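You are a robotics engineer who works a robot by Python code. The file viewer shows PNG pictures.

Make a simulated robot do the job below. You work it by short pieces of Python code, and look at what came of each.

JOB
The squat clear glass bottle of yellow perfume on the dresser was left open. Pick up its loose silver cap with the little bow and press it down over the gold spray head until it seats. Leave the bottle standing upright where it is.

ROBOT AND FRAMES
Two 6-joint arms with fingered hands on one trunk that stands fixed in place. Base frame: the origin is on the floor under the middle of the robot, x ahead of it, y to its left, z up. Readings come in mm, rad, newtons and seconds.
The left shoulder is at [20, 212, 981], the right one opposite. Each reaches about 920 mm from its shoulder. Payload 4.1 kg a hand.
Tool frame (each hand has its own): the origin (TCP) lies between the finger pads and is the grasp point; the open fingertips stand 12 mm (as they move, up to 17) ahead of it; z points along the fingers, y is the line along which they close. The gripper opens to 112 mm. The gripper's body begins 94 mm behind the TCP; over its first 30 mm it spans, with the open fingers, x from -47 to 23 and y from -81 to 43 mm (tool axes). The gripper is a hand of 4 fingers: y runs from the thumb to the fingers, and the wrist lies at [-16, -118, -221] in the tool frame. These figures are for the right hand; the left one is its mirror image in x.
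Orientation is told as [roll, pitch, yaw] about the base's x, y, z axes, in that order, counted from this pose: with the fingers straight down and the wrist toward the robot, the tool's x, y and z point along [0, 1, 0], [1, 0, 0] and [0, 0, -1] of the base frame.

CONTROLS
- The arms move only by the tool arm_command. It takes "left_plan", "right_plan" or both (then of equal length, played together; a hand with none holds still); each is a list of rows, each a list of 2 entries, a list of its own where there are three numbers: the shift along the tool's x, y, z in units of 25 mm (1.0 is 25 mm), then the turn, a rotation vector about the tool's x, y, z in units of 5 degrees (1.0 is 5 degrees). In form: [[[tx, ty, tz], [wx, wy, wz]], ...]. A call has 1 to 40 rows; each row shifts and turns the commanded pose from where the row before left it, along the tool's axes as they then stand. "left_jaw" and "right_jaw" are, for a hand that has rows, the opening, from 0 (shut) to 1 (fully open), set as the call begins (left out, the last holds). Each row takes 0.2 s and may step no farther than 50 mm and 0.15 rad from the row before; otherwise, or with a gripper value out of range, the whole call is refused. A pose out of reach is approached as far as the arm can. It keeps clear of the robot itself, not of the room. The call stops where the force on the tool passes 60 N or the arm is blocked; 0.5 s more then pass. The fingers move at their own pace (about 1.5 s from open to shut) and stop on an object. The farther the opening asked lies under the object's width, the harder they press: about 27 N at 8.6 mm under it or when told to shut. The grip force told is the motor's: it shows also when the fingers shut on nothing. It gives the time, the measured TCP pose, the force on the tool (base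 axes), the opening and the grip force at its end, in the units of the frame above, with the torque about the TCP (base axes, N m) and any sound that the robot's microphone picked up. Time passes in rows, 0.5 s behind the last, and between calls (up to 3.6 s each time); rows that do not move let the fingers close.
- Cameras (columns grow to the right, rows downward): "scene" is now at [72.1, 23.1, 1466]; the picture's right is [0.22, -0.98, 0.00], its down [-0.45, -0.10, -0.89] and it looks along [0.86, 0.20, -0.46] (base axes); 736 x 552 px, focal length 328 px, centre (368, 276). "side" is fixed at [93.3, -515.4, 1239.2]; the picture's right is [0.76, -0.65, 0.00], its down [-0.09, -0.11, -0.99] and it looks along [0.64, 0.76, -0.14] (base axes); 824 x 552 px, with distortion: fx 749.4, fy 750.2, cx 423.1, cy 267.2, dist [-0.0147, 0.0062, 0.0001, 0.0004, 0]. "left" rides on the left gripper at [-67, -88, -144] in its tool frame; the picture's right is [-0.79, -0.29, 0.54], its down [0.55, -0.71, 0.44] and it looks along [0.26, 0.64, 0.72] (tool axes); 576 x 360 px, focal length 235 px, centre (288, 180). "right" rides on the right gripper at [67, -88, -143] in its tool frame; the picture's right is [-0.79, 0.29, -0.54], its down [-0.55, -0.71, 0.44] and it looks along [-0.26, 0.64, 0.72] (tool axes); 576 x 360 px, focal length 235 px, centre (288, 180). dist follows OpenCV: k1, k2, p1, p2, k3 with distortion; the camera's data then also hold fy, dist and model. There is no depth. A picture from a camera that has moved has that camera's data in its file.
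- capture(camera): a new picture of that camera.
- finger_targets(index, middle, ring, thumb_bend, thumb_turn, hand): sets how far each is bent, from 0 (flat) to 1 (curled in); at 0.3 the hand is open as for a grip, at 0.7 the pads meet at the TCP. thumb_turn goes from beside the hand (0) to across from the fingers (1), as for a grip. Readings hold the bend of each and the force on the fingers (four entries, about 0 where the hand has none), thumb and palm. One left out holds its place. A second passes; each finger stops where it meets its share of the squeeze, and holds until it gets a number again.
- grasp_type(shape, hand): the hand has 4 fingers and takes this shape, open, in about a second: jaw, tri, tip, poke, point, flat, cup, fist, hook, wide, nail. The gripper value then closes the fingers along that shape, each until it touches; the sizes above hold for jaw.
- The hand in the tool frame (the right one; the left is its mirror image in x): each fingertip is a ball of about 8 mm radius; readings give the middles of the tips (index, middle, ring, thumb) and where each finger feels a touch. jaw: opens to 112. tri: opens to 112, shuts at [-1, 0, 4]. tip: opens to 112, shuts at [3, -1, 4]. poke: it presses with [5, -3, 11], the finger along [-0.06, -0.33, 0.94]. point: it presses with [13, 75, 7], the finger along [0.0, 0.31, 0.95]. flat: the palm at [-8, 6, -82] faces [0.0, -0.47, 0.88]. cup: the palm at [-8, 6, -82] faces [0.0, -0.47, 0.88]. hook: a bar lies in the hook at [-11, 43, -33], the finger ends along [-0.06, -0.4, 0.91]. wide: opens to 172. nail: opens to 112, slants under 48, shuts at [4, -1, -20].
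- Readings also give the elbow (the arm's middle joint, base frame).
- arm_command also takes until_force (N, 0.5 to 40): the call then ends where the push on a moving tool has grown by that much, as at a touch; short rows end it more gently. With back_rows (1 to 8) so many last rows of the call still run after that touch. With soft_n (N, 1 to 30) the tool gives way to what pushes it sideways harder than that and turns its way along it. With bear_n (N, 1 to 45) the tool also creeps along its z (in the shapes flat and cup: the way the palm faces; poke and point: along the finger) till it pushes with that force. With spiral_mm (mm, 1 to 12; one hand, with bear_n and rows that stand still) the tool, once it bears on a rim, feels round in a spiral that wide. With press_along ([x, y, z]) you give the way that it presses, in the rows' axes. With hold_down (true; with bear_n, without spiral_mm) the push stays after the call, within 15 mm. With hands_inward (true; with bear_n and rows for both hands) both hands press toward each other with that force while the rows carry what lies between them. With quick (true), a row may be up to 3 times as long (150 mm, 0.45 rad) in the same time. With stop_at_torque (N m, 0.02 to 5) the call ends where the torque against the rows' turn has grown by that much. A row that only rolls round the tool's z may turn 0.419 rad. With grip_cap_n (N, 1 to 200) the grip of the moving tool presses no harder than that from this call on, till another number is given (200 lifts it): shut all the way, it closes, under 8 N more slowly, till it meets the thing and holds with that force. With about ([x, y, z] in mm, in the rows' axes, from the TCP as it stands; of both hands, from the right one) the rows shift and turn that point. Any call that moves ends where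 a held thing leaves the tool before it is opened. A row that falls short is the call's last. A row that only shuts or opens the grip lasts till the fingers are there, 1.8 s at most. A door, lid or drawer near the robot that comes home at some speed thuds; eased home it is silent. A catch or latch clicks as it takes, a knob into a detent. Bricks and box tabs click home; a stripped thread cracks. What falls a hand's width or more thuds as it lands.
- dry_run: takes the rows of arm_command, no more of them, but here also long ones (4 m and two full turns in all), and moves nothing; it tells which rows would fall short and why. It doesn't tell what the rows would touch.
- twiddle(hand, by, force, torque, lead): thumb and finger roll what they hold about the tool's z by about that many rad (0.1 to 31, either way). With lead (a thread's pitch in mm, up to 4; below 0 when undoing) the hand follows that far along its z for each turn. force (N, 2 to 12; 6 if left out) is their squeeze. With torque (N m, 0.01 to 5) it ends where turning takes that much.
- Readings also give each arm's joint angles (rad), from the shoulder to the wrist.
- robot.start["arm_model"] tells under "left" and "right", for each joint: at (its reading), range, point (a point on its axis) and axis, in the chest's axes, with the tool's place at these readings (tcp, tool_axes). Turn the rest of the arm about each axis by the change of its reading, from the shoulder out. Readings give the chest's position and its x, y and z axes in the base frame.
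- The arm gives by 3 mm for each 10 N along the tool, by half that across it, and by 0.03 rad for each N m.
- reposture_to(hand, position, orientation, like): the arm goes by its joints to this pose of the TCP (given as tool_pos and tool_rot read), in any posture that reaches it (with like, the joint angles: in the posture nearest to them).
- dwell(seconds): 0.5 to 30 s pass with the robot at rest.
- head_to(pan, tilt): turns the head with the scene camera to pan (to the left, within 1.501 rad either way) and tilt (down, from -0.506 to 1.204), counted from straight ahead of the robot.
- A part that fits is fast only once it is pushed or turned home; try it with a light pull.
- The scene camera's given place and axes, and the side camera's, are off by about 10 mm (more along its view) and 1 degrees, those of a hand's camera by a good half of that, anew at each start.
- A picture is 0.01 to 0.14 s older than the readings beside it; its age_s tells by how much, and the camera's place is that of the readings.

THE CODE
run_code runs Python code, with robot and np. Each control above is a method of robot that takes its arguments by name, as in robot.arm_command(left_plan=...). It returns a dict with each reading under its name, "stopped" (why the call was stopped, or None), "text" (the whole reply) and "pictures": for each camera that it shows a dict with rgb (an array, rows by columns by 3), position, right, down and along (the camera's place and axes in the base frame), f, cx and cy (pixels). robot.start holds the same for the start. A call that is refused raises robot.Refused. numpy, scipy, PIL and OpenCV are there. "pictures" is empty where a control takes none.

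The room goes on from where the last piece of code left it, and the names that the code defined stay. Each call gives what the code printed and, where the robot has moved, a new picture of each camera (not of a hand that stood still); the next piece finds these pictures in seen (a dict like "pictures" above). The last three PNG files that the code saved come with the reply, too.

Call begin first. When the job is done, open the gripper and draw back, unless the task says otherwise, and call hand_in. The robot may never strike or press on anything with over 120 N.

Request:
begin()

```text
The code runs in /workdir/runs/start0.
time_s: 0.0
left_tool_pos: [399.5, 233.9, 1239.4]
left_tool_rot: [0.001, -0.001, 0.092]
left_contact_force: [-0.9, 0.1, 0.3]
left_moment: [0.01, 0.01, -0.03]
left_gripper_width: 111.5
left_grip_force: 0.1
left_shape: jaw
left_bend: [0.3, 0.3, 0.3, 0.3, 0.97]
left_finger forces: [0.0, 0.0, 0.0, 0.1, 0.0, 0.0]
left_fingertips: [[-12.3, 62.9, 4.1], [11.2, 63.4, 4.3], [33.8, 64.2, -0.9], [0.0, -64.3, 2.1]]
left_joint angles: [-0.649, -0.061, 0.0, 1.597, -0.698, 1.314, 0.707]
left_elbow: [31.9, 329.3, 1332.6]
right_tool_pos: [483.6, -138.2, 1174.8]
right_tool_rot: [0.0, -0.002, 0.092]
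right_contact_force: [-0.6, 0.1, -0.3]
right_moment: [0.02, 0.04, 0.0]
right_gripper_width: 111.6
right_grip_force: 0.0
right_shape: jaw
right_bend: [0.3, 0.3, 0.3, 0.3, 0.97]
right_finger forces: [0.0, 0.1, 0.1, 0.0, 0.0, 0.0]
right_fingertips: [[12.4, 62.7, 4.8], [-10.4, 64.3, 4.2], [-33.7, 63.7, 0.1], [0.7, -64.0, 1.7]]
right_joint angles: [-0.618, 0.173, 0.0, 1.607, -0.661, 1.031, 0.66]
right_elbow: [103.2, -281.2, 1340.3]
chest position: [0.0, -0.0, 980.1]
chest axes: [[1.0, 0.0, 0.0], [0.0, 1.0, 0.0], [0.0, 0.0, 1.0]]
head pan, tilt: [0.223, 0.482]
at 0 s; pictures: scene, right, left, side
```

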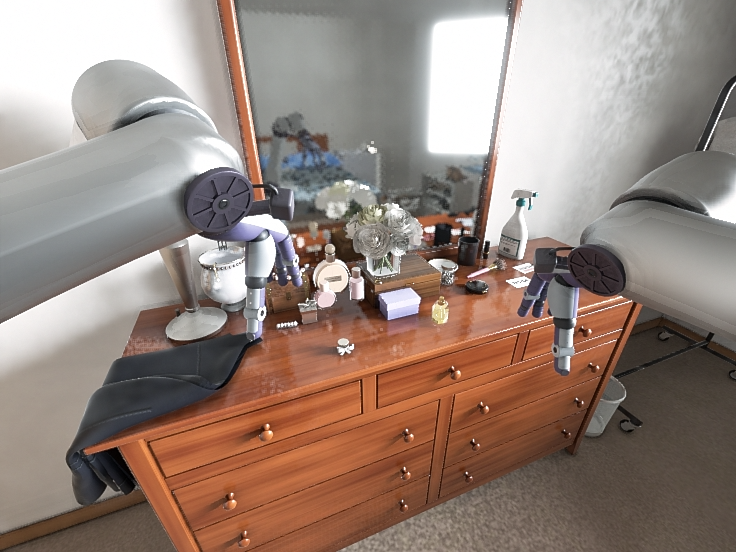

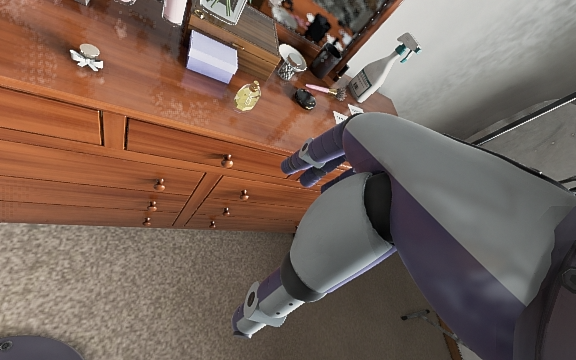

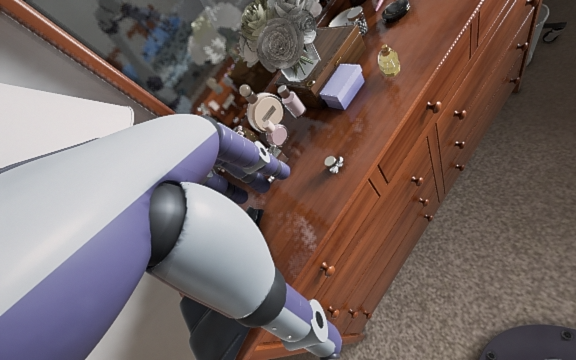

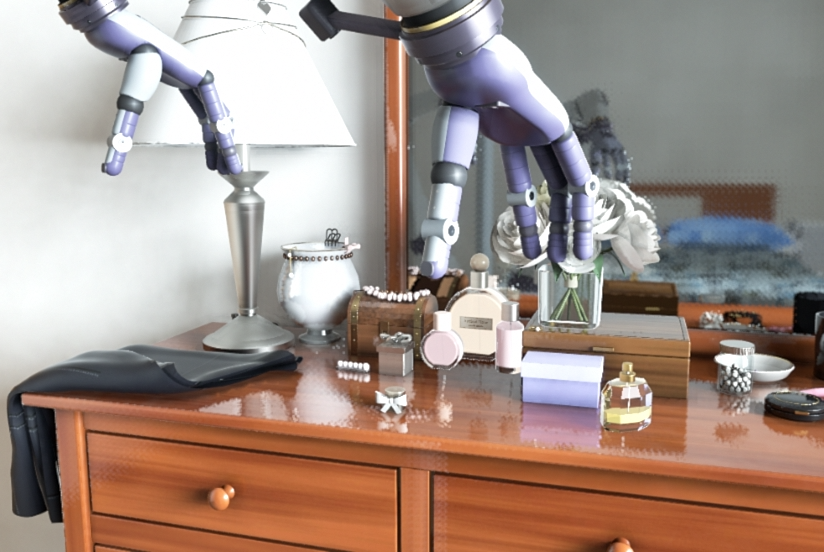

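```python
import numpy as np, cv2, json
from PIL import Image
from scipy.spatial.transform import Rotation as Rot
S=robot.start
print(S.keys())
for k,v in S['pictures'].items():
    print(k,{a:(b if a!='rgb' else b.shape) for a,b in v.items()})
print(S['arm_model'])
def crop(p,box,s,name):
    im=Image.fromarray(p['rgb']).crop(box); im=im.resize((im.width*s,im.height*s),Image.BICUBIC); im.save(name)
P=S['pictures']
crop(P['side'],(350,330,690,450),4,'a.png')
crop(P['scene'],(300,270,480,370),6,'b.png')
crop(P['right'],(50,20,290,130),5,'c.png')
```

```text
dict_keys(['stopped', 'text', 'time_s', 'left_tool_pos', 'left_tool_rot', 'left_contact_force', 'left_moment', 'left_gripper_width', 'left_grip_force', 'left_shape', 'left_bend', 'left_finger forces', 'left_fingertips', 'left_joint angles', 'left_elbow', 'right_tool_pos', 'right_tool_rot', 'right_contact_force', 'right_moment', 'right_gripper_width', 'right_grip_force', 'right_shape', 'right_bend', 'right_finger forces', 'right_fingertips', 'right_joint angles', 'right_elbow', 'chest position', 'chest axes', 'head pan, tilt', 'pictures', 'arm_model'])
scene {'position': array([  72.1,   23.1, 1466. ]), 'right': array([ 0.2213, -0.9752,  0.    ]), 'down': array([-0.4524, -0.1027, -0.8859]), 'along': array([ 0.8639,  0.1961, -0.4639]), 'f': 328.5, 'cx': 368.0, 'cy': 276.0, 'age_s': 0.027, 'rgb': (552, 736, 3)}
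right {'position': array([ 389.9,  -79.9, 1317.8]), 'right': array([ 0.3582, -0.7625,  0.5388]), 'down': array([-0.6557, -0.6163, -0.4362]), 'along': array([ 0.6647, -0.1971, -0.7207]), 'f': 235.1, 'cx': 288.0, 'cy': 180.0, 'age_s': 0.035, 'rgb': (360, 576, 3)}
left {'position': array([ 317.9,  160.6, 1381.9]), 'right': array([-0.212 , -0.8162, -0.5374]), 'down': array([-0.7592,  0.4839, -0.4352]), 'along': array([ 0.6153,  0.3158, -0.7223]), 'f': 235.1, 'cx': 288.0, 'cy': 180.0, 'age_s': 0.052, 'rgb': (360, 576, 3)}
side {'position': array([  93.3, -515.4, 1239.2]), 'right': array([ 0.7639, -0.6453,  0.    ]), 'down': array([-0.0914, -0.1082, -0.9899]), 'along': array([ 0.6388,  0.7563, -0.1416]), 'f': 749.4, 'cx': 423.1, 'cy': 267.2, 'fy': 750.2, 'dist': array([-0.0147,  0.0062,  0.0001,  0.0004,  0.    ]), 'model': 'radial', 'age_s': 0.034, 'rgb': (552, 824, 3)}
{'left': {'at': [-0.65014, -0.06161, 0.0, 1.59733, -0.699, 1.31423, 0.70651], 'range': [[-2.25147, 2.25147], [-1.46608, 2.05949], [0.0, 0.0], [0.03491, 2.56563], [-2.86234, 2.86234], [-2.00713, 2.00713], [-3.00197, 3.00197]], 'point': [[20.0, 156.6, -151.4], [20.0, 211.9, 0.0], [14.5, 254.0, 103.3], [30.6, 332.5, 353.9], [101.1, 295.7, 409.3], [280.9, 239.9, 479.6], [322.8, 243.8, 423.7]], 'axis': [[0.0, 0.3429, 0.9394], [0.6053, 0.7478, -0.273], [0.0, 0.0, 0.0], [0.6053, 0.7478, -0.273], [-0.7955, 0.5562, -0.2403], [0.4454, 0.8057, 0.3904], [-0.5992, -0.0557, 0.7987]], 'slides': [False, False, False, False, False, False, False], 'tcp': [400.1, 234.4, 258.2], 'tool_axes': [[-0.0931, 0.9957, -0.0003], [0.9957, 0.0931, -0.0001], [-0.0001, -0.0003, -1.0]]}, 'right': {'at': [-0.61715, 0.17349, 0.0, 1.60745, -0.66148, 1.03079, 0.66026], 'range': [[-2.25147, 2.25147], [-1.46608, 2.05949], [0.0, 0.0], [0.03491, 2.56563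], [-2.86234, 2.86234], [-2.00713, 2.00713], [-3.00197, 3.00197]], 'point': [[20.0, -156.6, -151.4], [20.0, -211.9, 0.0], [35.7, -239.2, 107.1], [101.6, -281.1, 358.4], [179.4, -235.0, 393.1], [366.8, -166.2, 415.8], [408.8, -162.2, 360.0]], 'axis': [[0.0, 0.3429, -0.9394], [-0.5787, 0.7661, 0.2797], [0.0, 0.0, 0.0], [-0.5787, 0.7661, 0.2797], [0.7976, 0.6032, -0.0018], [-0.5611, 0.7409, -0.369], [0.5999, 0.0568, -0.7981]], 'slides': [False, False, False, False, False, False, False], 'tcp': [483.1, -138.6, 194.6], 'tool_axes': [[-0.0934, 0.9956, 0.0007], [0.9956, 0.0934, 0.0009], [0.0008, 0.0007, -1.0]]}}
at 0 s; pictures: a.png, b.png, c.png
```

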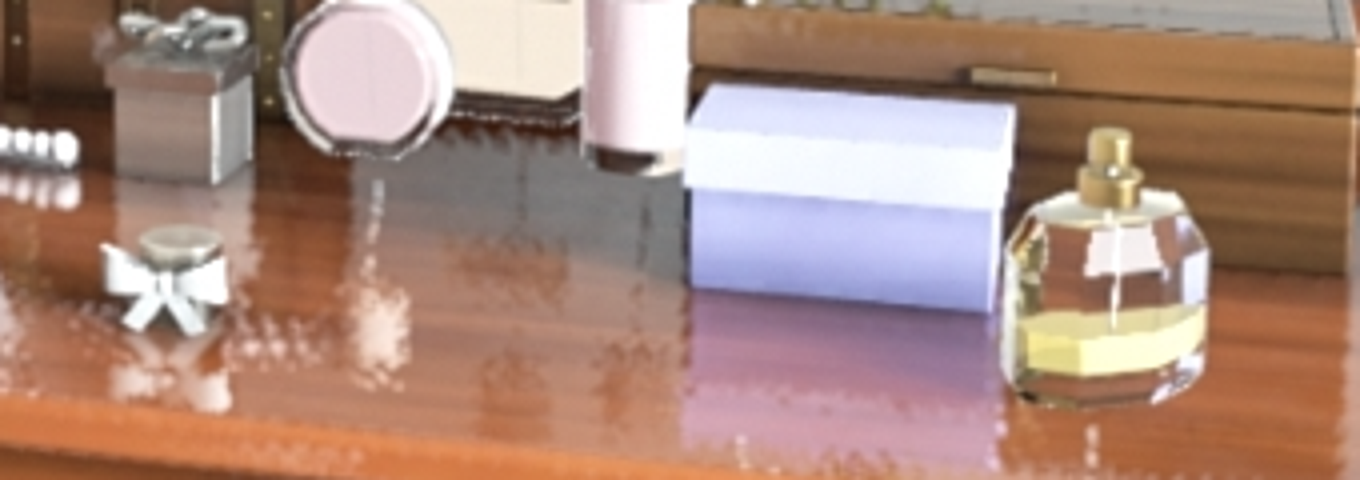

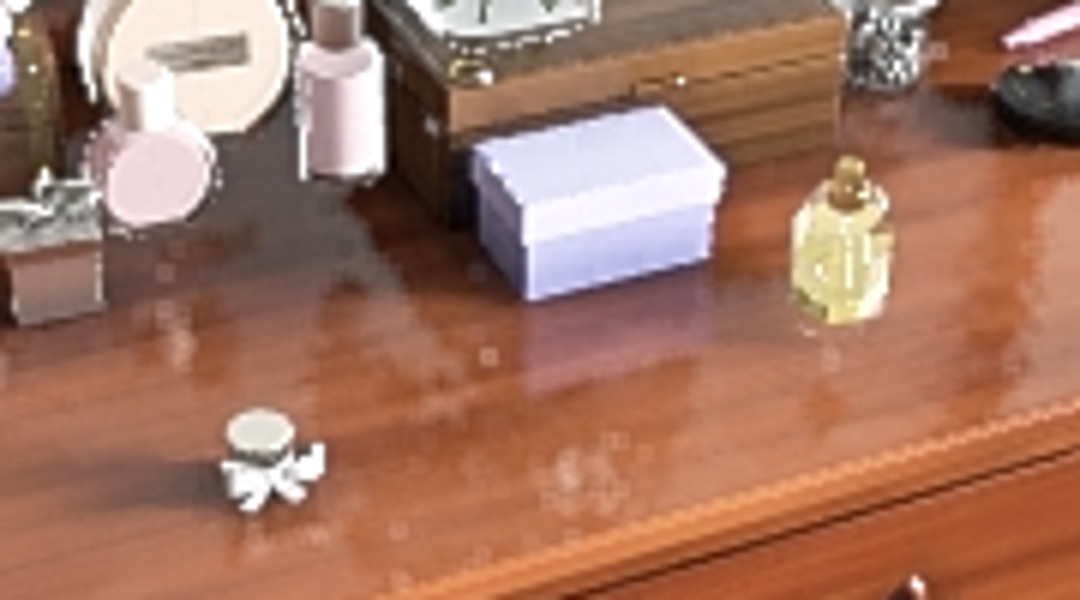

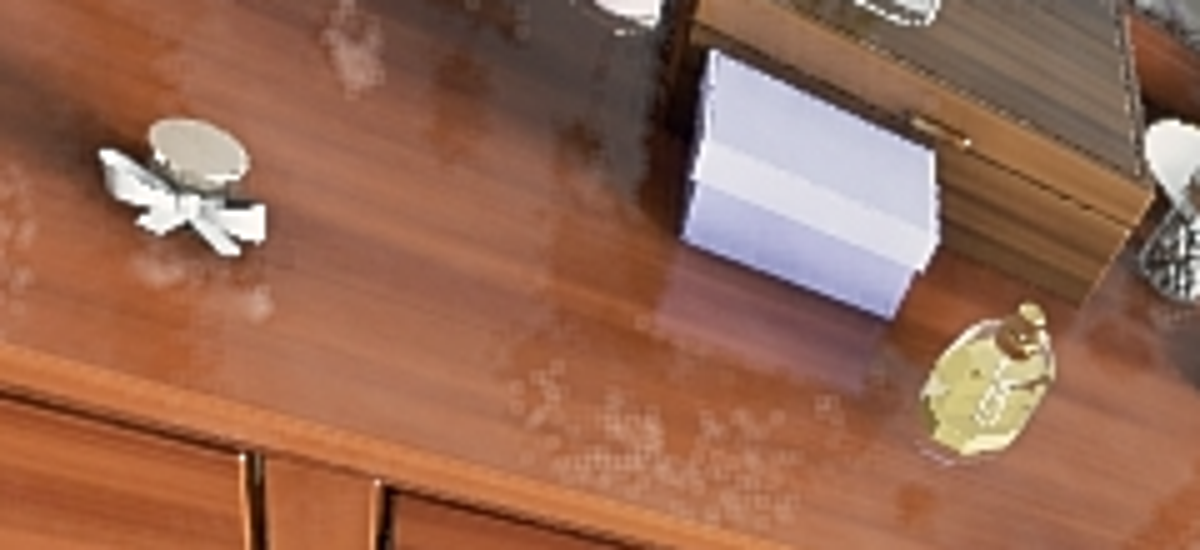

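```python
def ray(p,u,v):
    fx=p['f']; fy=p.get('fy',fx)
    x=(u-p['cx'])/fx; y=(v-p['cy'])/fy
    if 'dist' in p:
        K=np.array([[fx,0,p['cx']],[0,fy,p['cy']],[0,0,1]])
        x,y=cv2.undistortPoints(np.array([[[u,v]]],float),K,np.array(p['dist']))[0,0]
    d=p['along']+x*p['right']+y*p['down']
    return np.array(p['position'],float),d/np.linalg.norm(d)
def tri(rs):
    A=np.zeros((3,3));b=np.zeros(3)
    for o,d in rs:
        M=np.eye(3)-np.outer(d,d);A+=M;b+=M@o
    x=np.linalg.solve(A,b)
    return x,[round(float(np.linalg.norm(np.cross(x-o,d))),1) for o,d in rs]
def proj(p,X):
    d=np.array(X,float)-p['position']
    x=d@p['right']/(d@p['along']);y=d@p['down']/(d@p['along'])
    if 'dist' in p:
        r2=x*x+y*y;k=p['dist'];s=1+k[0]*r2+k[1]*r2*r2
        x,y=x*s+2*k[2]*x*y+k[3]*(r2+2*x*x),y*s+k[2]*(r2+2*y*y)+2*k[3]*x*y
    return np.array([p['cx']+p['f']*x,p['cy']+p.get('fy',p['f'])*y])
def onz(p,u,v,z):
    o,d=ray(p,u,v);return o+d*(z-o[2])/d[2]
crop(P['left'],(300,30,420,190),6,'a.png')
print(tri([ray(P['side'],395.25,390),ray(P['scene'],343.5,341.7),ray(P['right'],89.8,50)]))
print(tri([ray(P['side'],627.5,363),ray(P['scene'],441.7,297),ray(P['right'],256.4,82.6)]))
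# box front bottom corners
print(tri([ray(P['side'],350+691/4,330+287/4),ray(P['scene'],300+528/6,270+300/6),ray(P['right'],50+683/5,20+238/5)]))
print(tri([ray(P['side'],350+993/4,330+311/4),ray(P['scene'],300+710/6,270+258/6),ray(P['right'],50+893/5,20+318/5)]))
```

```text
(array([675.1949299 , 225.63010544, 949.1209734 ]), [6.0, 5.9, 3.9])
(array([8.56298264e+02, 7.16892047e-01, 9.98328551e+02]), [3.8, 6.5, 4.0])
(array([826.63627887, 141.6047937 , 922.06286472]), [5.7, 6.5, 4.6])
(array([883.747649  ,  61.10986166, 920.6968509 ]), [4.3, 6.0, 4.3])
at 0 s; pictures: a.png
```

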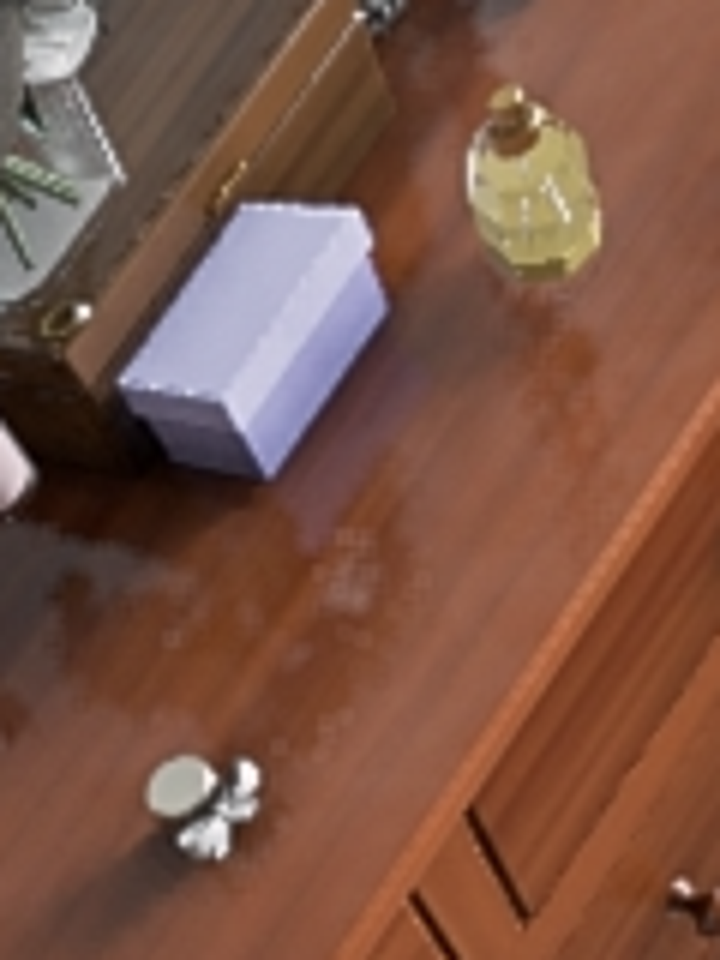

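```python
from scipy.optimize import least_squares
R0=np.array([[0,1,0],[1,0,0],[0,0,-1.]]).T
def rpy2R(r): return Rot.from_euler('xyz',r).as_matrix()@R0
def R2rpy(R): return Rot.from_matrix(R@R0.T).as_euler('xyz')
AM=S['arm_model'];CH=np.array(S['chest position'])
def fk(h,q,full=False):
    m=AM[h];T=np.eye(4);pts=[]
    for i in range(7):
        a=np.array(m['axis'][i]);p=np.array(m['point'][i])
        pts.append(T[:3,:3]@p+T[:3,3]+CH)
        if np.linalg.norm(a)<.5: continue
        R=Rot.from_rotvec(a/np.linalg.norm(a)*(q[i]-m['at'][i])).as_matrix()
        M=np.eye(4);M[:3,:3]=R;M[:3,3]=p-R@p;T=T@M
    pos=T[:3,:3]@np.array(m['tcp'])+T[:3,3]+CH
    Rt=T[:3,:3]@np.array(m['tool_axes']).T
    return (pos,Rt,pts) if full else (pos,Rt)
IDX=[0,1,3,4,5,6]
def ik(h,pos,R,q0):
    rg=np.array(AM[h]['range'])[IDX]
    def f(x):
        q=np.zeros(7);q[IDX]=x;p,Rr=fk(h,q)
        return np.r_[p-pos,200*Rot.from_matrix(Rr@R.T).as_rotvec()]
    x0=np.clip(np.array(q0)[IDX],rg[:,0]+1e-3,rg[:,1]-1e-3)
    s=least_squares(f,x0,bounds=(rg[:,0],rg[:,1]))
    q=np.zeros(7);q[IDX]=s.x
    return q,np.linalg.norm(s.fun)
def sideR(h,az,th,tilt=0):
    az,th,tilt=np.radians([az,th,tilt])
    z=np.array([np.cos(az)*np.cos(th),np.sin(az)*np.cos(th),-np.sin(th)])
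    y=np.array([np.sin(az),-np.cos(az),0]) if h=='right' else np.array([-np.sin(az),np.cos(az),0])
    x=np.cross(y,z);R=np.c_[x,y,z]
    return R
CAP=np.array([675,226,949.]);BOT=np.array([856,1,998.])
np.set_printoptions(precision=3,suppress=True,linewidth=160)
for h,azs in (('right',[35,45,55,65]),('left',[-35,-45,-55,-65])):
    for th in (30,35,40,45):
        for az in azs:
            q,e=ik(h,BOT+[0,0,0],sideR(h,az,th),S[h+'_joint angles'])
            print(h,th,az,q,round(e,1))
for h,azs in (('right',[25,35,45,55,75,95]),('left',[35,20,0,-20,-55,-80])):
    for az in azs:
        q,e=ik(h,CAP+[0,0,-10],sideR(h,az,38),S[h+'_joint angles'])
        print('cap',h,az,q,round(e,1),fk(h,q,True)[2][3])
```

```text
right 30 35 [-0.325  1.164  0.     0.988 -1.855  0.556  2.983] 0.0
right 30 45 [-0.254  1.125  0.     1.019 -1.986  0.34   3.002] 0.2
right 30 55 [-0.191  1.128  0.     0.962 -2.03   0.111  2.937] 0.0
right 30 65 [-0.12   1.172  0.     0.825 -2.193 -0.144  3.002] 4.9
right 35 35 [-0.364  1.205  0.     0.855 -1.567  0.6    2.653] 0.0
right 35 45 [-0.307  1.152  0.     0.928 -1.589  0.395  2.578] 0.0
right 35 55 [-0.287  1.159  0.     0.854 -1.194  0.244  2.092] 0.0
right 35 65 [-0.213  1.124  0.     0.957 -1.447  0.025  2.245] 15.1
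right 40 35 [-0.413  1.363  0.     0.44  -1.159  0.747  2.145] 0.1
right 40 45 [-0.36   1.229  0.     0.698 -1.171  0.524  2.109] 0.0
right 40 55 [-0.346  1.317  0.     0.39  -0.638  0.556  1.465] 0.1
right 40 65 [-0.312  1.32   0.     0.305 -0.293  0.564  1.052] 10.3
right 45 35 [-0.421  1.355  0.     0.437 -1.128  0.788  2.073] 10.7
right 45 45 [-0.391  1.329  0.     0.428 -0.948  0.683  1.808] 6.5
right 45 55 [-0.36   1.312  0.     0.397 -0.696  0.608  1.474] 8.5
right 45 65 [-0.329  1.309  0.     0.331 -0.399  0.595  1.101] 16.5
left 30 -35 [-0.322  1.16   0.     0.995 -1.863  0.554  2.989] 0.0
left 30 -45 [-0.252  1.122  0.     1.022 -1.988  0.338  3.002] 0.5
left 30 -55 [-0.187  1.125  0.     0.965 -2.049  0.107  2.954] 0.0
left 30 -65 [-0.117  1.17   0.     0.826 -2.195 -0.147  3.002] 4.6
left 35 -35 [-0.361  1.199  0.     0.865 -1.575  0.596  2.662] 0.0
left 35 -45 [-0.303  1.147  0.     0.935 -1.599  0.392  2.587] 0.0
left 35 -55 [-0.283  1.154  0.     0.863 -1.209  0.239  2.105] 0.0
left 35 -65 [-0.206  1.121  0.     0.961 -1.484  0.018  2.279] 15.0
left 40 -35 [-0.406  1.323  0.     0.531 -1.211  0.722  2.213] 0.0
left 40 -45 [-0.357  1.221  0.     0.714 -1.184  0.518  2.122] 0.0
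left 40 -55 [-0.341  1.288  0.     0.459 -0.673  0.521  1.506] 0.0
left 40 -65 [-0.309  1.318  0.     0.303 -0.287  0.567  1.045] 10.0
left 45 -35 [-0.419  1.354  0.     0.436 -1.125  0.789  2.068] 10.2
left 45 -45 [-0.389  1.328  0.     0.427 -0.944  0.683  1.802] 6.0
left 45 -55 [-0.358  1.311  0.     0.395 -0.69   0.609  1.467] 8.1
left 45 -65 [-0.326  1.308  0.     0.329 -0.393  0.597  1.094] 16.2
cap right 25 [-0.831  1.374  0.     0.942 -1.438  1.142  3.002] 3.7 [ 270.795   33.745 1109.182]
cap right 35 [-0.786  1.261  0.     1.142 -1.538  0.966  3.002] 11.4 [ 278.288    4.106 1142.978]
cap right 45 [-0.726  1.172  0.     1.286 -1.671  0.783  3.002] 15.3 [ 286.984  -27.14  1165.796]
cap right 55 [-0.656  1.11   0.     1.37  -1.825  0.598  3.002] 17.0 [ 297.136  -57.166 1177.967]
cap right 75 [-0.505  1.07   0.     1.354 -2.143  0.199  3.002] 17.3 [ 321.122 -105.944 1175.022]
cap right 95 [-0.459  1.104  0.     1.296 -1.331 -0.186  1.978] 0.0 [ 332.647 -112.901 1159.949]
cap left 35 [-0.366  1.421  0.     0.492 -1.284  1.833  3.002] 39.6 [ 368.79    93.11  1044.368]
cap left 20 [-0.351  1.021  0.     1.212 -1.269  1.473  3.002] 57.4 [ 335.855  159.263 1173.39 ]
cap left 0 [-0.272  0.755  0.     1.664 -1.489  1.066  3.002] 57.0 [ 291.248  225.32  1237.276]
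cap left -20 [-0.128  0.61   0.     1.868 -1.815  0.71   3.002] 51.3 [ 260.978  280.18  1257.879]
cap left -55 [ 0.002  0.581  0.     1.805  0.026 -0.268  0.705] 0.0 [ 254.605  312.202 1253.582]
cap left -80 [ 0.267  0.665  0.     1.708 -1.606 -0.512  1.89 ] 0.0 [ 269.133  368.758 1210.784]
at 0 s; pictures: none, as the robot has not moved
```

```python
print('lamp base',tri([ray(P['side'],248,340),ray(P['scene'],196,325)]))
print('flowers top',tri([ray(P['side'],580,185),ray(P['scene'],383,208)]))
print('vase base',tri([ray(P['side'],570,325),ray(P['scene'],383,272)]))
print('edge',[onz(P['scene'],u,v,921) for u,v in ((85,450),(367,367),(520,326))])
print('shade',[ray(P['side'],u,146) for u in (135,356)])
last=dict(S)
def upd(r):
    global last
    last=r;return r
def pose(h,r=None):
    r=r or last
    return np.array(r[h+'_tool_pos'],float),rpy2R(r[h+'_tool_rot'])
def rows_to(p0,Ra,p1,Rb,step=25,ang=0.1,n=None):
    rv=Rot.from_matrix(Ra.T@Rb).as_rotvec()
    if n is None: n=int(max(1,np.ceil(np.linalg.norm(p1-p0)/step),np.ceil(np.linalg.norm(rv)/ang)))
    rows=[];R=Ra.copy();dR=Rot.from_rotvec(rv/n).as_matrix()
    for i in range(n):
        rows.append([(R.T@(p1-p0)/n/25).tolist(),(np.degrees(rv/n)/5).tolist()]);R=R@dR
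    return rows
Z=[[0,0,0],[0,0,0]]
def show(h,r=None):
    r=r or last
    print('t',r['time_s'],'stop',r['stopped'],'pos',r[h+'_tool_pos'],'rot',r[h+'_tool_rot'],'F',r[h+'_contact_force'],'M',r[h+'_moment'],'w',r[h+'_gripper_width'],'g',r[h+'_grip_force'])
    print('   q',r[h+'_joint angles'],'tips',r[h+'_fingertips'],'ff',r[h+'_finger forces'])
    for l in r['text'].split('\n'):
        if any(w in l.lower() for w in ('sound','click','touch','short','thud','heard')): print('   ',l)
def go(h,p1,Rb=None,step=25,ang=0.1,hold=0,dry=False,**kw):
    p0,Ra=pose(h)
    if Rb is None: Rb=Ra
    rows=rows_to(p0,Ra,np.array(p1,float),Rb,step,ang)+[Z]*hold
    if dry: 
        print(robot.dry_run(**{h+'_plan':rows})['text']);return
    r=upd(robot.arm_command(**{h+'_plan':rows},**kw));show(h);return r
r=upd(robot.grasp_type(shape='tip',hand='left'));print(r['text'])
Rtop=rpy2R([0,0,np.radians(-55)])
go('left',[660,215,1060],Rtop,dry=True)
print(ik('left',np.array([660,215,1060]),Rtop,S['left_joint angles']))
```

```text
lamp base (array([675.873, 638.643, 934.425]), [2.2, 2.2])
flowers top (array([ 988.977,  186.323, 1201.448]), [1.3, 1.3])
vase base (array([972.798, 181.162, 997.761]), [3.9, 3.9])
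edge [array([325.357, 596.534, 921.   ]), array([639.071, 154.196, 921.   ]), array([ 888.989, -223.363,  921.   ])]
shade [(array([  93.3, -515.4, 1239.2]), array([0.331, 0.943, 0.017])), (array([  93.3, -515.4, 1239.2]), array([0.575, 0.818, 0.018]))]
time_s: 0.9
left_tool_pos: [399.4, 233.9, 1239.4]
left_tool_rot: [0.001, -0.001, 0.092]
left_contact_force: [-0.3, 0.2, 0.5]
left_moment: [-0.01, -0.01, -0.01]
left_gripper_width: 108.1
left_grip_force: 0.0
left_shape: tip
left_bend: [0.31, 0.9, 0.89, 0.3, 0.97]
left_finger forces: [0.0, 0.1, 0.0, 0.0, 0.1, 0.0]
left_fingertips: [[-11.9, 62.4, 4.7], [10.7, -13.0, -33.0], [27.1, -18.1, -36.0], [0.0, -64.3, 2.1]]
left_joint angles: [-0.651, -0.061, 0.0, 1.597, -0.7, 1.314, 0.707]
left_elbow: [31.9, 329.3, 1332.6]
right_tool_pos: [483.6, -138.2, 1174.8]
right_tool_rot: [0.0, -0.002, 0.092]
right_contact_force: [0.8, -0.4, 0.1]
right_moment: [0.01, 0.01, 0.0]
right_gripper_width: 111.6
right_grip_force: 0.0
right_shape: jaw
right_bend: [0.3, 0.3, 0.3, 0.3, 0.97]
right_finger forces: [0.1, 0.0, 0.0, 0.0, 0.1, 0.0]
right_fingertips: [[12.4, 62.7, 4.8], [-10.4, 64.3, 4.2], [-33.7, 63.7, 0.1], [0.7, -64.0, 1.7]]
right_joint angles: [-0.618, 0.173, 0.0, 1.607, -0.661, 1.031, 0.66]
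right_elbow: [103.2, -281.2, 1340.3]
chest position: [0.0, -0.0, 980.1]
chest axes: [[1.0, 0.0, 0.0], [0.0, 1.0, 0.0], [0.0, 0.0, 1.0]]
head pan, tilt: [0.223, 0.482]
left hand would fall short: row 13 (row 13: the arm is stretched; short by 10.0 mm and 0.035 rad; no clear posture reaches the last pose from here; it does with the tool turned by [0.157, -0.209, 0.0] rad about the base axes)
left fingertips at the last pose, as now bent (base frame): [[686.0, 158.0, 1056.0], [661.0, 234.0, 1092.0], [672.0, 246.0, 1095.0], [624.0, 268.0, 1057.0]]
(array([-0.108,  0.968,  0.   ,  0.193,  0.149,  1.582, -0.884]), np.float64(5.508226428559408))
at 1 s; pictures: scene, left, side
```

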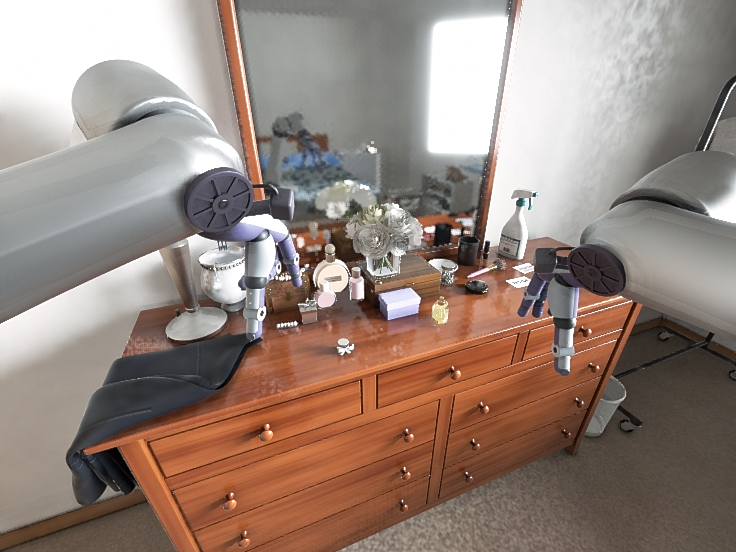

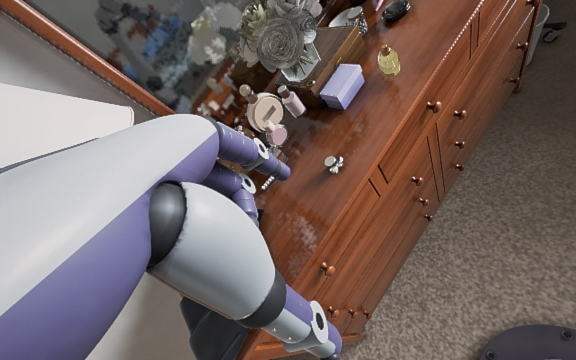

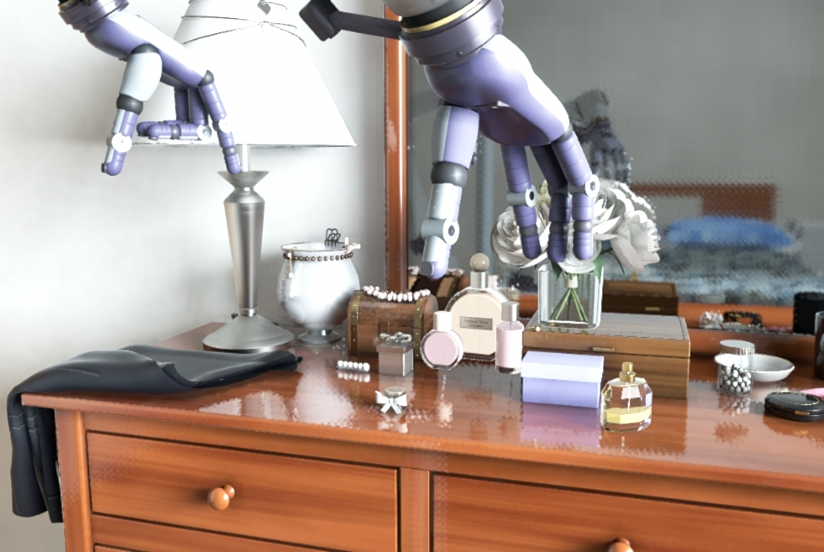

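```python
go('left',[655,215,1015],Rtop,dry=True)
r=go('left',[655,215,1015],Rtop,left_jaw=0.55)
p=r['pictures']['left'];print(proj(p,CAP))
u,v=proj(p,CAP).astype(int)
crop(p,(u-60,v-50,u+60,v+50),8,'a.png')
```

```text
every row is in reach
left fingertips at the last pose, as now bent (base frame): [[681.0, 157.0, 1011.0], [656.0, 234.0, 1048.0], [667.0, 245.0, 1051.0], [619.0, 267.0, 1013.0]]
t 4.2 stop None pos [655.5, 215.4, 1013.7] rot [-0.004, 0.004, -0.96] F [-0.5, 0.7, 0.3] M [0.0, 0.06, -0.03] w 61.1 g 0.0
   q [-0.079, 0.846, 0.0, 0.607, 0.168, 1.323, -0.955] tips [[-8.8, 37.0, 5.3], [10.0, -16.1, -35.0], [26.5, -22.0, -46.5], [-0.1, -40.0, 2.9]] ff [0.0, 0.0, 0.0, 0.0, 0.1, 0.0]
Traceback (most recent call last):
  File "code5", line 4, in <module>
    p=r['pictures']['left'];print(proj(p,CAP))
      ~~~~~~~~~~~~~^^^^^^^^
KeyError: 'left'
at 4 s; pictures: scene, left, side
```

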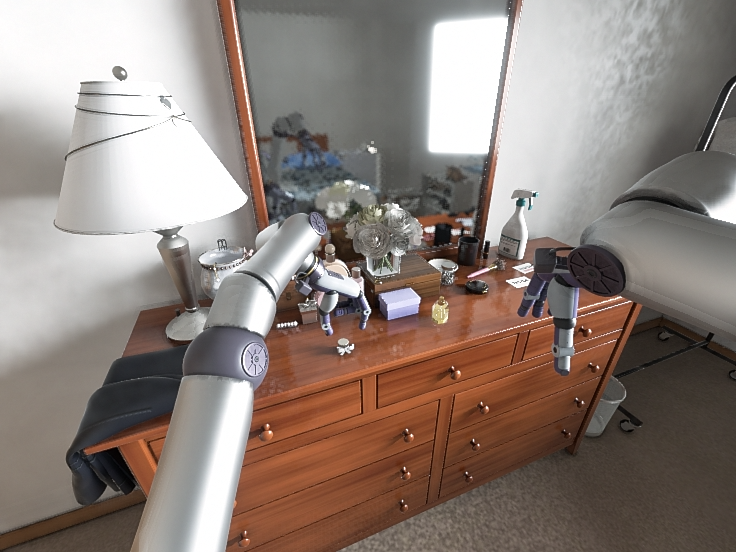

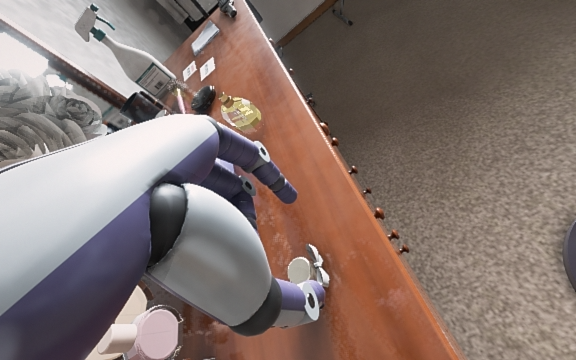

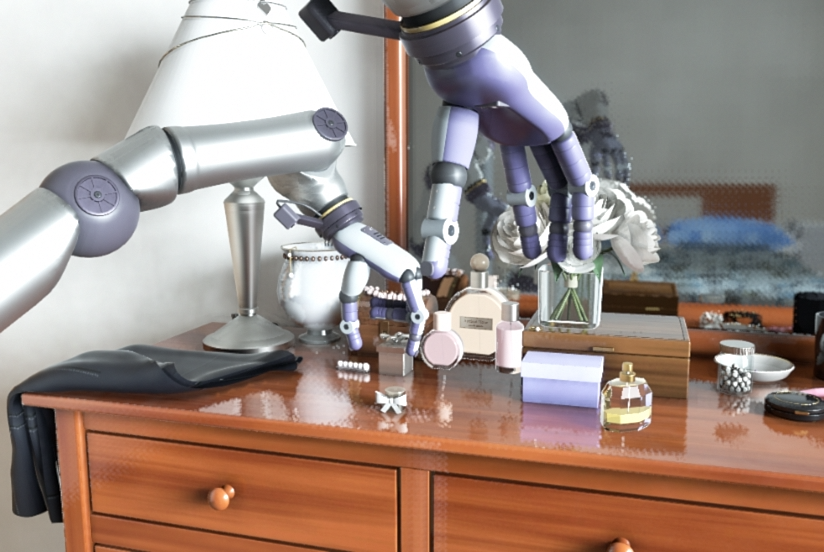

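```python
LOG={}
def snap(name,cams=('left','right','side','scene')):
    d={}
    for c in cams:
        r=robot.capture(camera=c); d[c]=r['pictures'][c]
    d['state']=dict(last); d['cap_reply']={k:v for k,v in r.items() if k!='pictures'}
    LOG[name]=d;return d
d=snap('a1')
print(d['cap_reply'])
p=d['left'];print(proj(p,CAP),{k:v for k,v in p.items() if k!='rgb'})
from PIL import ImageDraw
def gcrop(p,box,s,name=None,marks=(),grid=10):
    box=[int(round(b)) for b in box]
    im=Image.fromarray(p['rgb']).crop(box); im=im.resize((im.width*s,im.height*s),Image.BICUBIC)
    dr=ImageDraw.Draw(im)
    for u in range((box[0]//grid+1)*grid,box[2],grid):
        x=(u-box[0])*s;dr.line([x,0,x,8],fill=(0,255,0));dr.text((x+2,8),str(u),fill=(0,255,0))
    for v in range((box[1]//grid+1)*grid,box[3],grid):
        y=(v-box[1])*s;dr.line([0,y,8,y],fill=(0,255,0));dr.text((10,y-4),str(v),fill=(0,255,0))
    for m in marks:
        x,y=(m[0]-box[0])*s,(m[1]-box[1])*s
        dr.ellipse([x-1.5,y-1.5,x+1.5,y+1.5],fill=m[2] if len(m)>2 else (255,0,0))
    if name: im.save(name)
    return im
gcrop(p,(250,180,360,330),7,'a.png')
gcrop(d['side'],(330,310,440,430),8,'b.png')
```

```text
{'stopped': None, 'text': 'taken', 'taken': ''}
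[304.765 256.972] {'position': array([ 551. ,  249.4, 1159.8]), 'right': array([-0.816, -0.22 , -0.534]), 'down': array([ 0.044,  0.899, -0.436]), 'along': array([ 0.576, -0.379, -0.724]), 'f': 235.1, 'cx': 288.0, 'cy': 180.0, 'age_s': 0.034}
at 4 s; pictures: a.png, b.png
```

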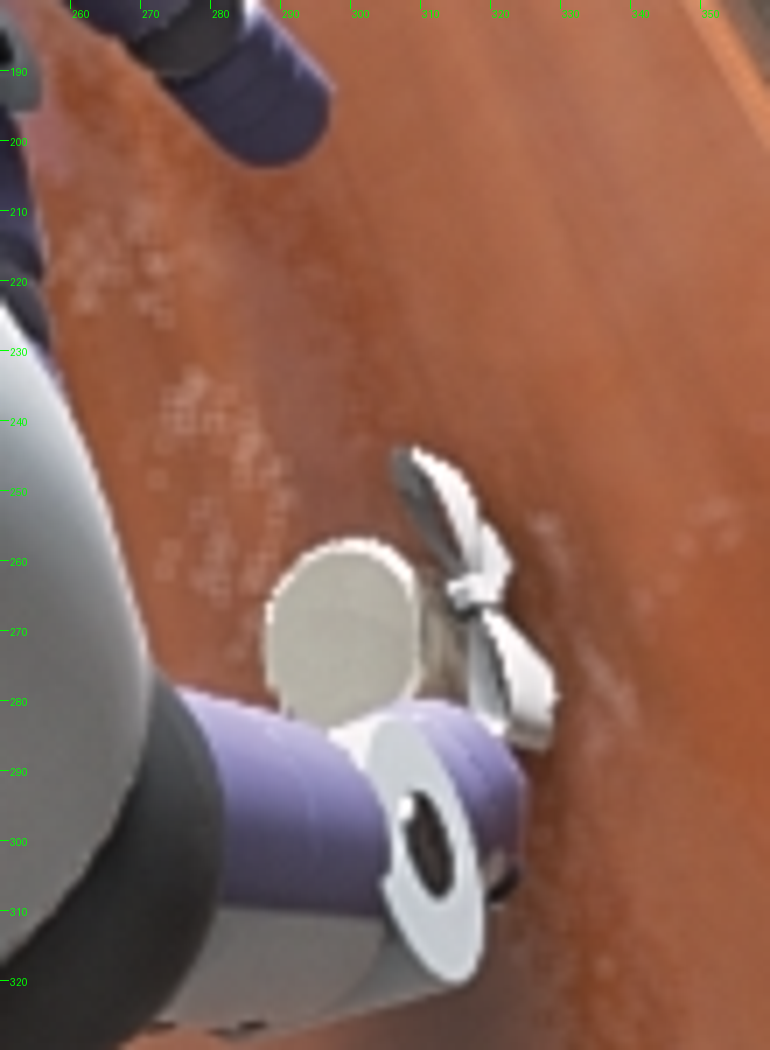

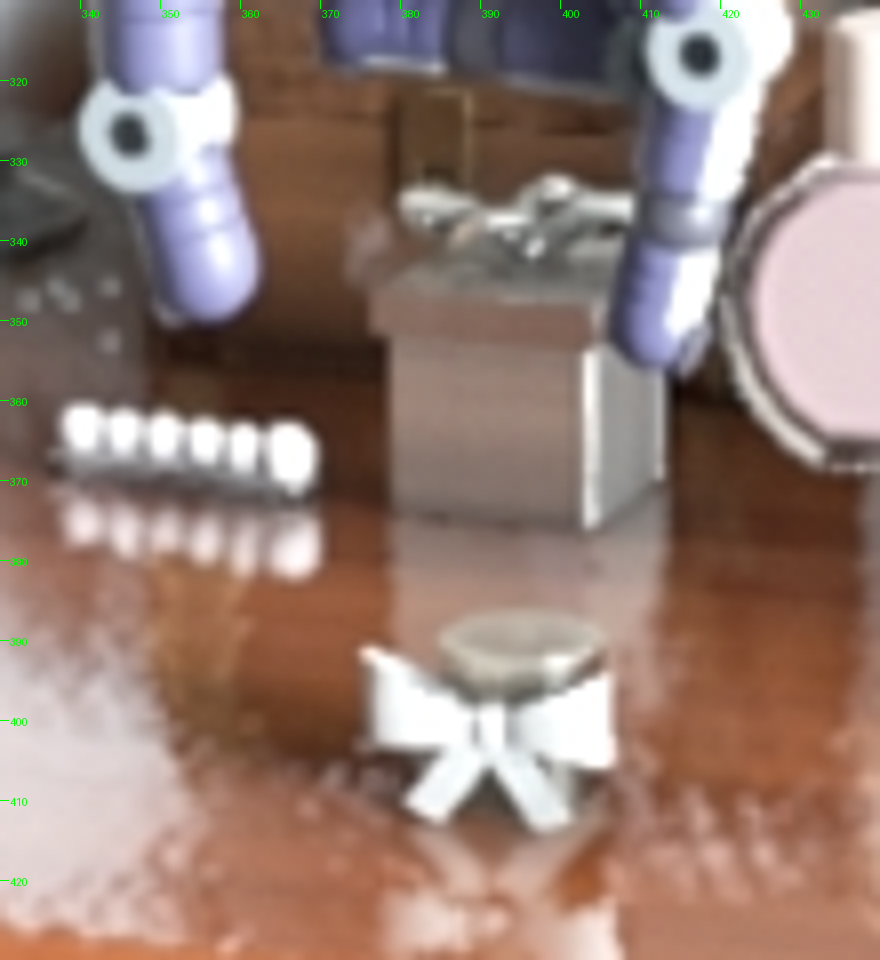

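```python
def Ryaw(d): return rpy2R([0,0,np.radians(d)])
views=[('a2',[660,262,995],-55),('a3',[665,235,1000],0),('a4',[655,215,1000],50)]
ims=[]
for n,pp,yw in views:
    print(ik('left',np.array(pp),Ryaw(yw),last['left_joint angles']))
for n,pp,yw in views:
    go('left',pp,Ryaw(yw),hold=1,left_jaw=0.8)
    d=snap(n)
    Image.fromarray(d['left']['rgb']).resize((1152,720),Image.BICUBIC).save(n+'.png')
```

```text
(array([ 0.008,  0.898,  0.   ,  0.5  ,  0.196,  1.389, -1.033]), np.float64(3.8140436251977596e-13))
(array([-0.178,  0.598,  0.   ,  1.4  , -0.688,  0.634,  0.518]), np.float64(3.003594050509422e-13))
(array([-0.332,  0.735,  0.   ,  1.323, -1.046,  1.162,  1.614]), np.float64(3.6871277276876106e-13))
t 5.2 stop None pos [659.9, 262.1, 994.5] rot [-0.002, -0.009, -0.959] F [0.0, -0.3, 0.3] M [0.0, -0.01, 0.02] w 90.2 g 0.0
   q [0.01, 0.885, 0.0, 0.531, 0.204, 1.367, -1.04] tips [[-10.9, 51.5, 5.5], [10.0, -16.1, -35.0], [26.5, -22.0, -46.5], [-0.2, -54.0, 2.6]] ff [0.1, 0.0, 0.1, 0.0, 0.0, 0.1]
t 7.7 stop None pos [665.5, 233.4, 999.8] rot [0.002, -0.004, -0.005] F [-1.1, 0.1, 0.2] M [0.04, 0.0, 0.02] w 90.2 g 0.0
   q [-0.18, 0.595, 0.0, 1.407, -0.696, 0.625, 0.524] tips [[-10.9, 51.5, 5.5], [10.0, -16.1, -35.0], [26.5, -22.0, -46.5], [-0.2, -54.0, 2.6]] ff [0.0, 0.1, 0.0, 0.0, 0.0, 0.0]
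t 9.9 stop None pos [654.3, 215.5, 1001.0] rot [-0.001, 0.0, 0.879] F [-0.9, -0.3, 0.0] M [0.01, 0.01, 0.02] w 90.2 g 0.1
   q [-0.333, 0.737, 0.0, 1.318, -1.045, 1.168, 1.616] tips [[-10.9, 51.5, 5.5], [10.0, -16.1, -35.0], [26.5, -22.0, -46.5], [-0.2, -54.0, 2.6]] ff [0.0, 0.0, 0.0, 0.1, 0.0, 0.1]
at 10 s; pictures: scene, left, side, a2.png, a3.png, a4.png
```

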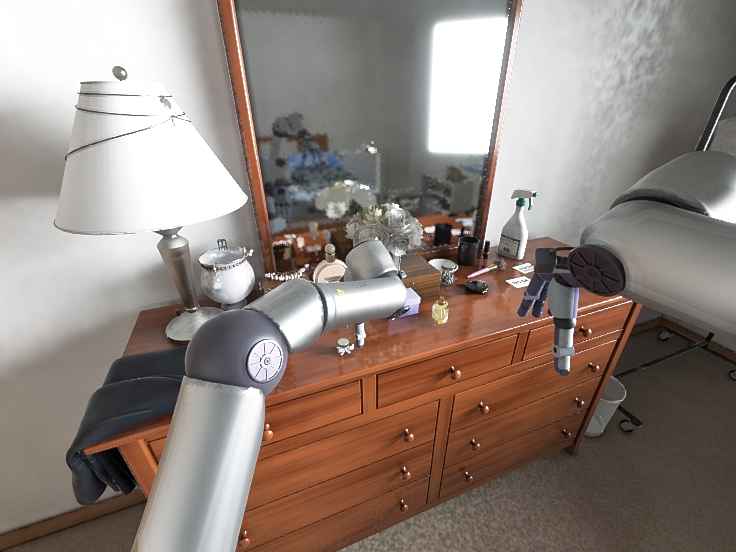

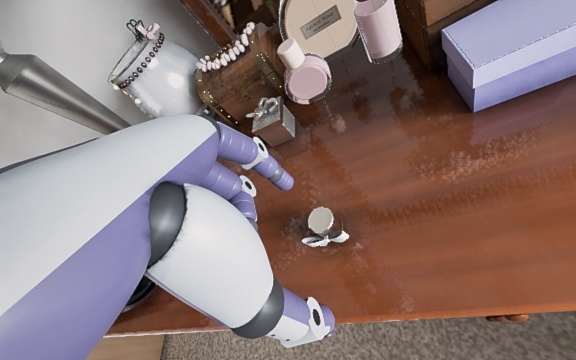

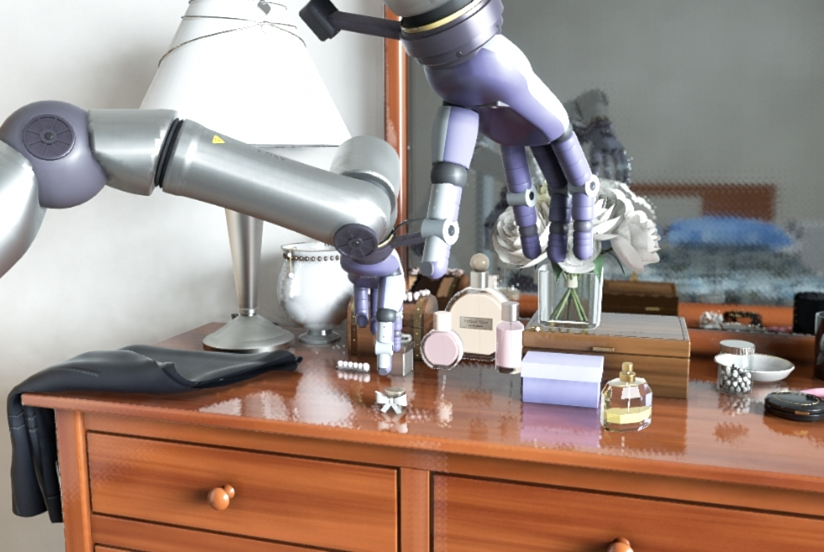

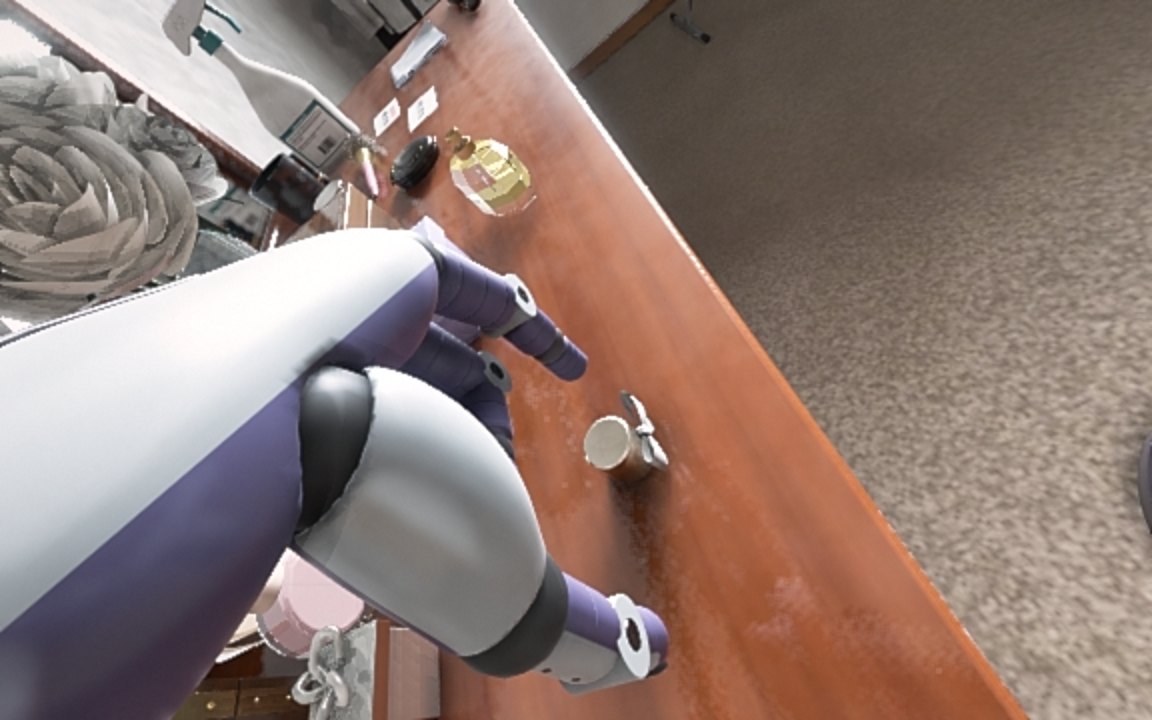

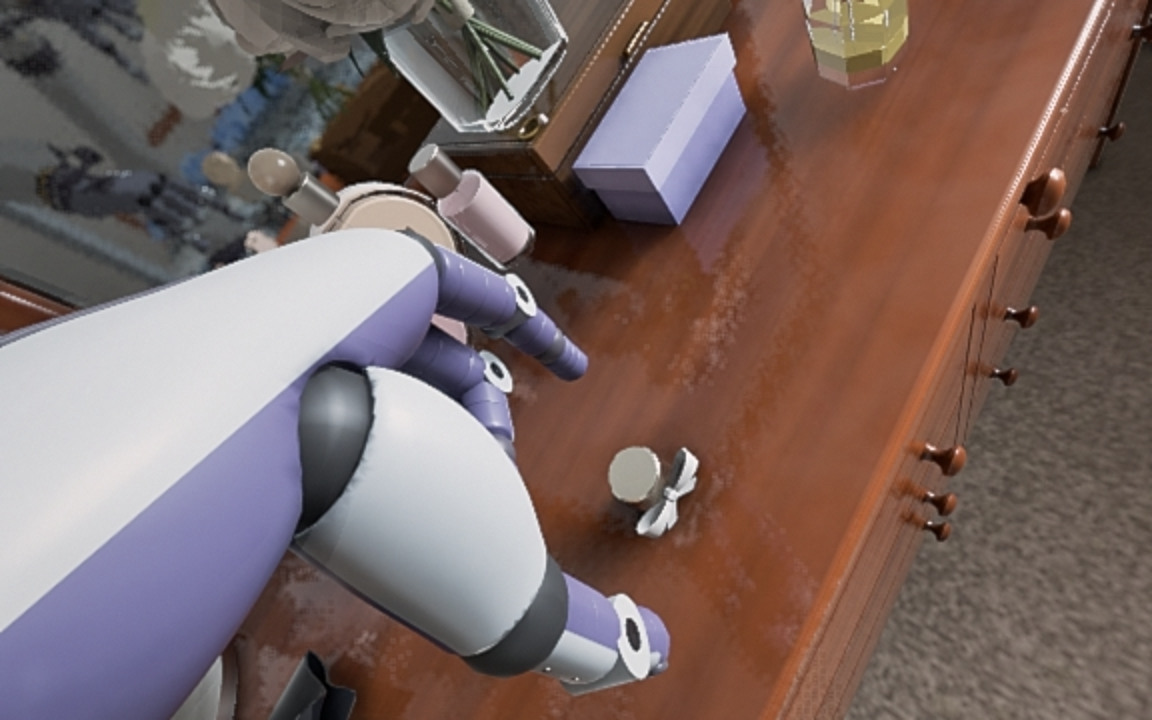

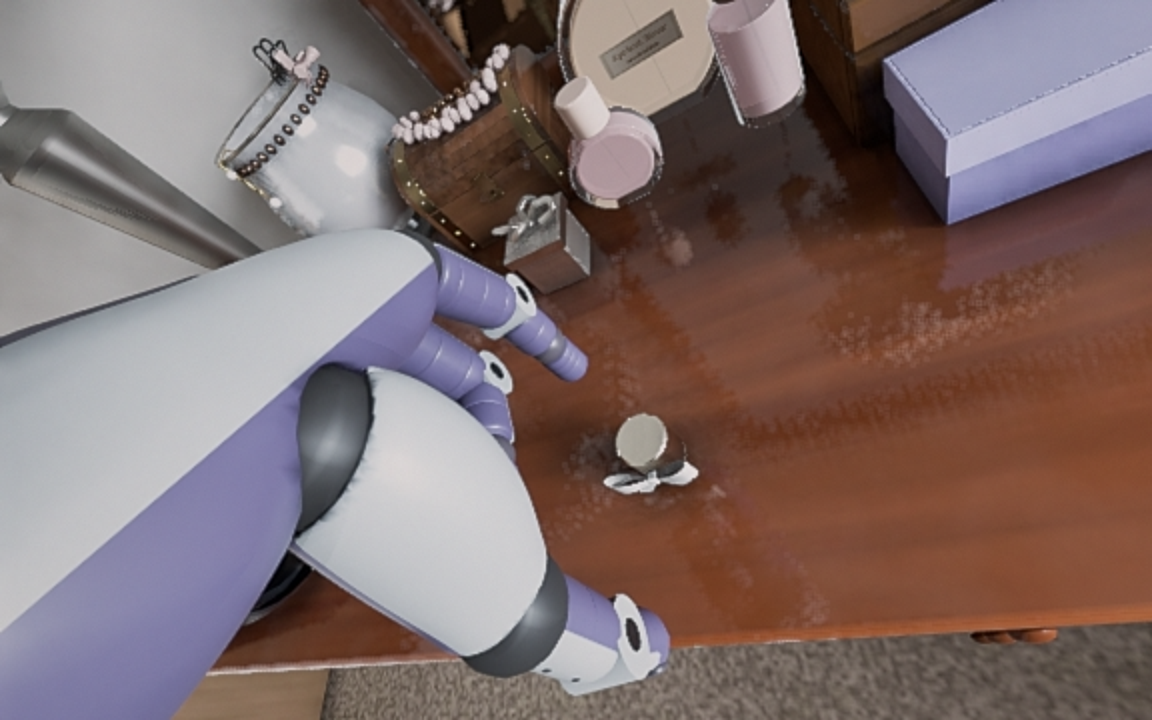

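```python
def mosaic(items,name,s=8,half=30,cols=3,grid=10):
    ims=[]
    for it in items:
        p,(u,v)=it[0],it[1];mk=it[2] if len(it)>2 else ()
        u,v=int(round(u)),int(round(v))
        ims.append(gcrop(p,(u-half,v-half,u+half,v+half),s,marks=mk,grid=grid))
    w=2*half*s;rows=(len(ims)+cols-1)//cols
    M=Image.new('RGB',(w*cols,w*rows))
    for i,im in enumerate(ims): M.paste(im,((i%cols)*w,(i//cols)*w))
    M.save(name)
LOG['a0']=dict(P);LOG['a0']['state']=dict(S)
obsL={'C':{'a0':(330.3,161),'a1':(298.8,271),'a2':(304.3,221.5),'a3':(317,237.5),'a4':(320.7,220.3)},
      'B1':{'a0':(345,109.7),'a3':(339.5,112.3),'a4':(474,112.3)},
      'B2':{'a0':(364.8,81.3),'a3':(373.7,55.3)},
      'T':{'a0':(384.3,46),'a1':(222,97),'a2':(225.5,66.5)}}
mosaic([(LOG[k]['left'],uv,[uv]) for k,uv in obsL['C'].items()]+[(LOG['a2']['left'],(285,182),[(285,182)])],'a.png',s=9,half=25)
mosaic([(LOG[k]['left'],uv,[uv]) for n in ('B1','B2','T') for k,uv in obsL[n].items()],'b.png',s=10,half=16,cols=4)
for k in ('a1','a2'):
    p0,Ra=pose('left',LOG[k]['state']);t=LOG[k]['state']['left_fingertips']
    print(k,[proj(LOG[k]['left'],p0+Ra@np.array(t[i])) for i in (0,3)])
```

```text
a1 [array([287.44 , 190.222]), array([308.233, 281.92 ])]
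a2 [array([283.644, 178.189]), array([314.224, 306.117])]
at 10 s; pictures: a.png, b.png
```

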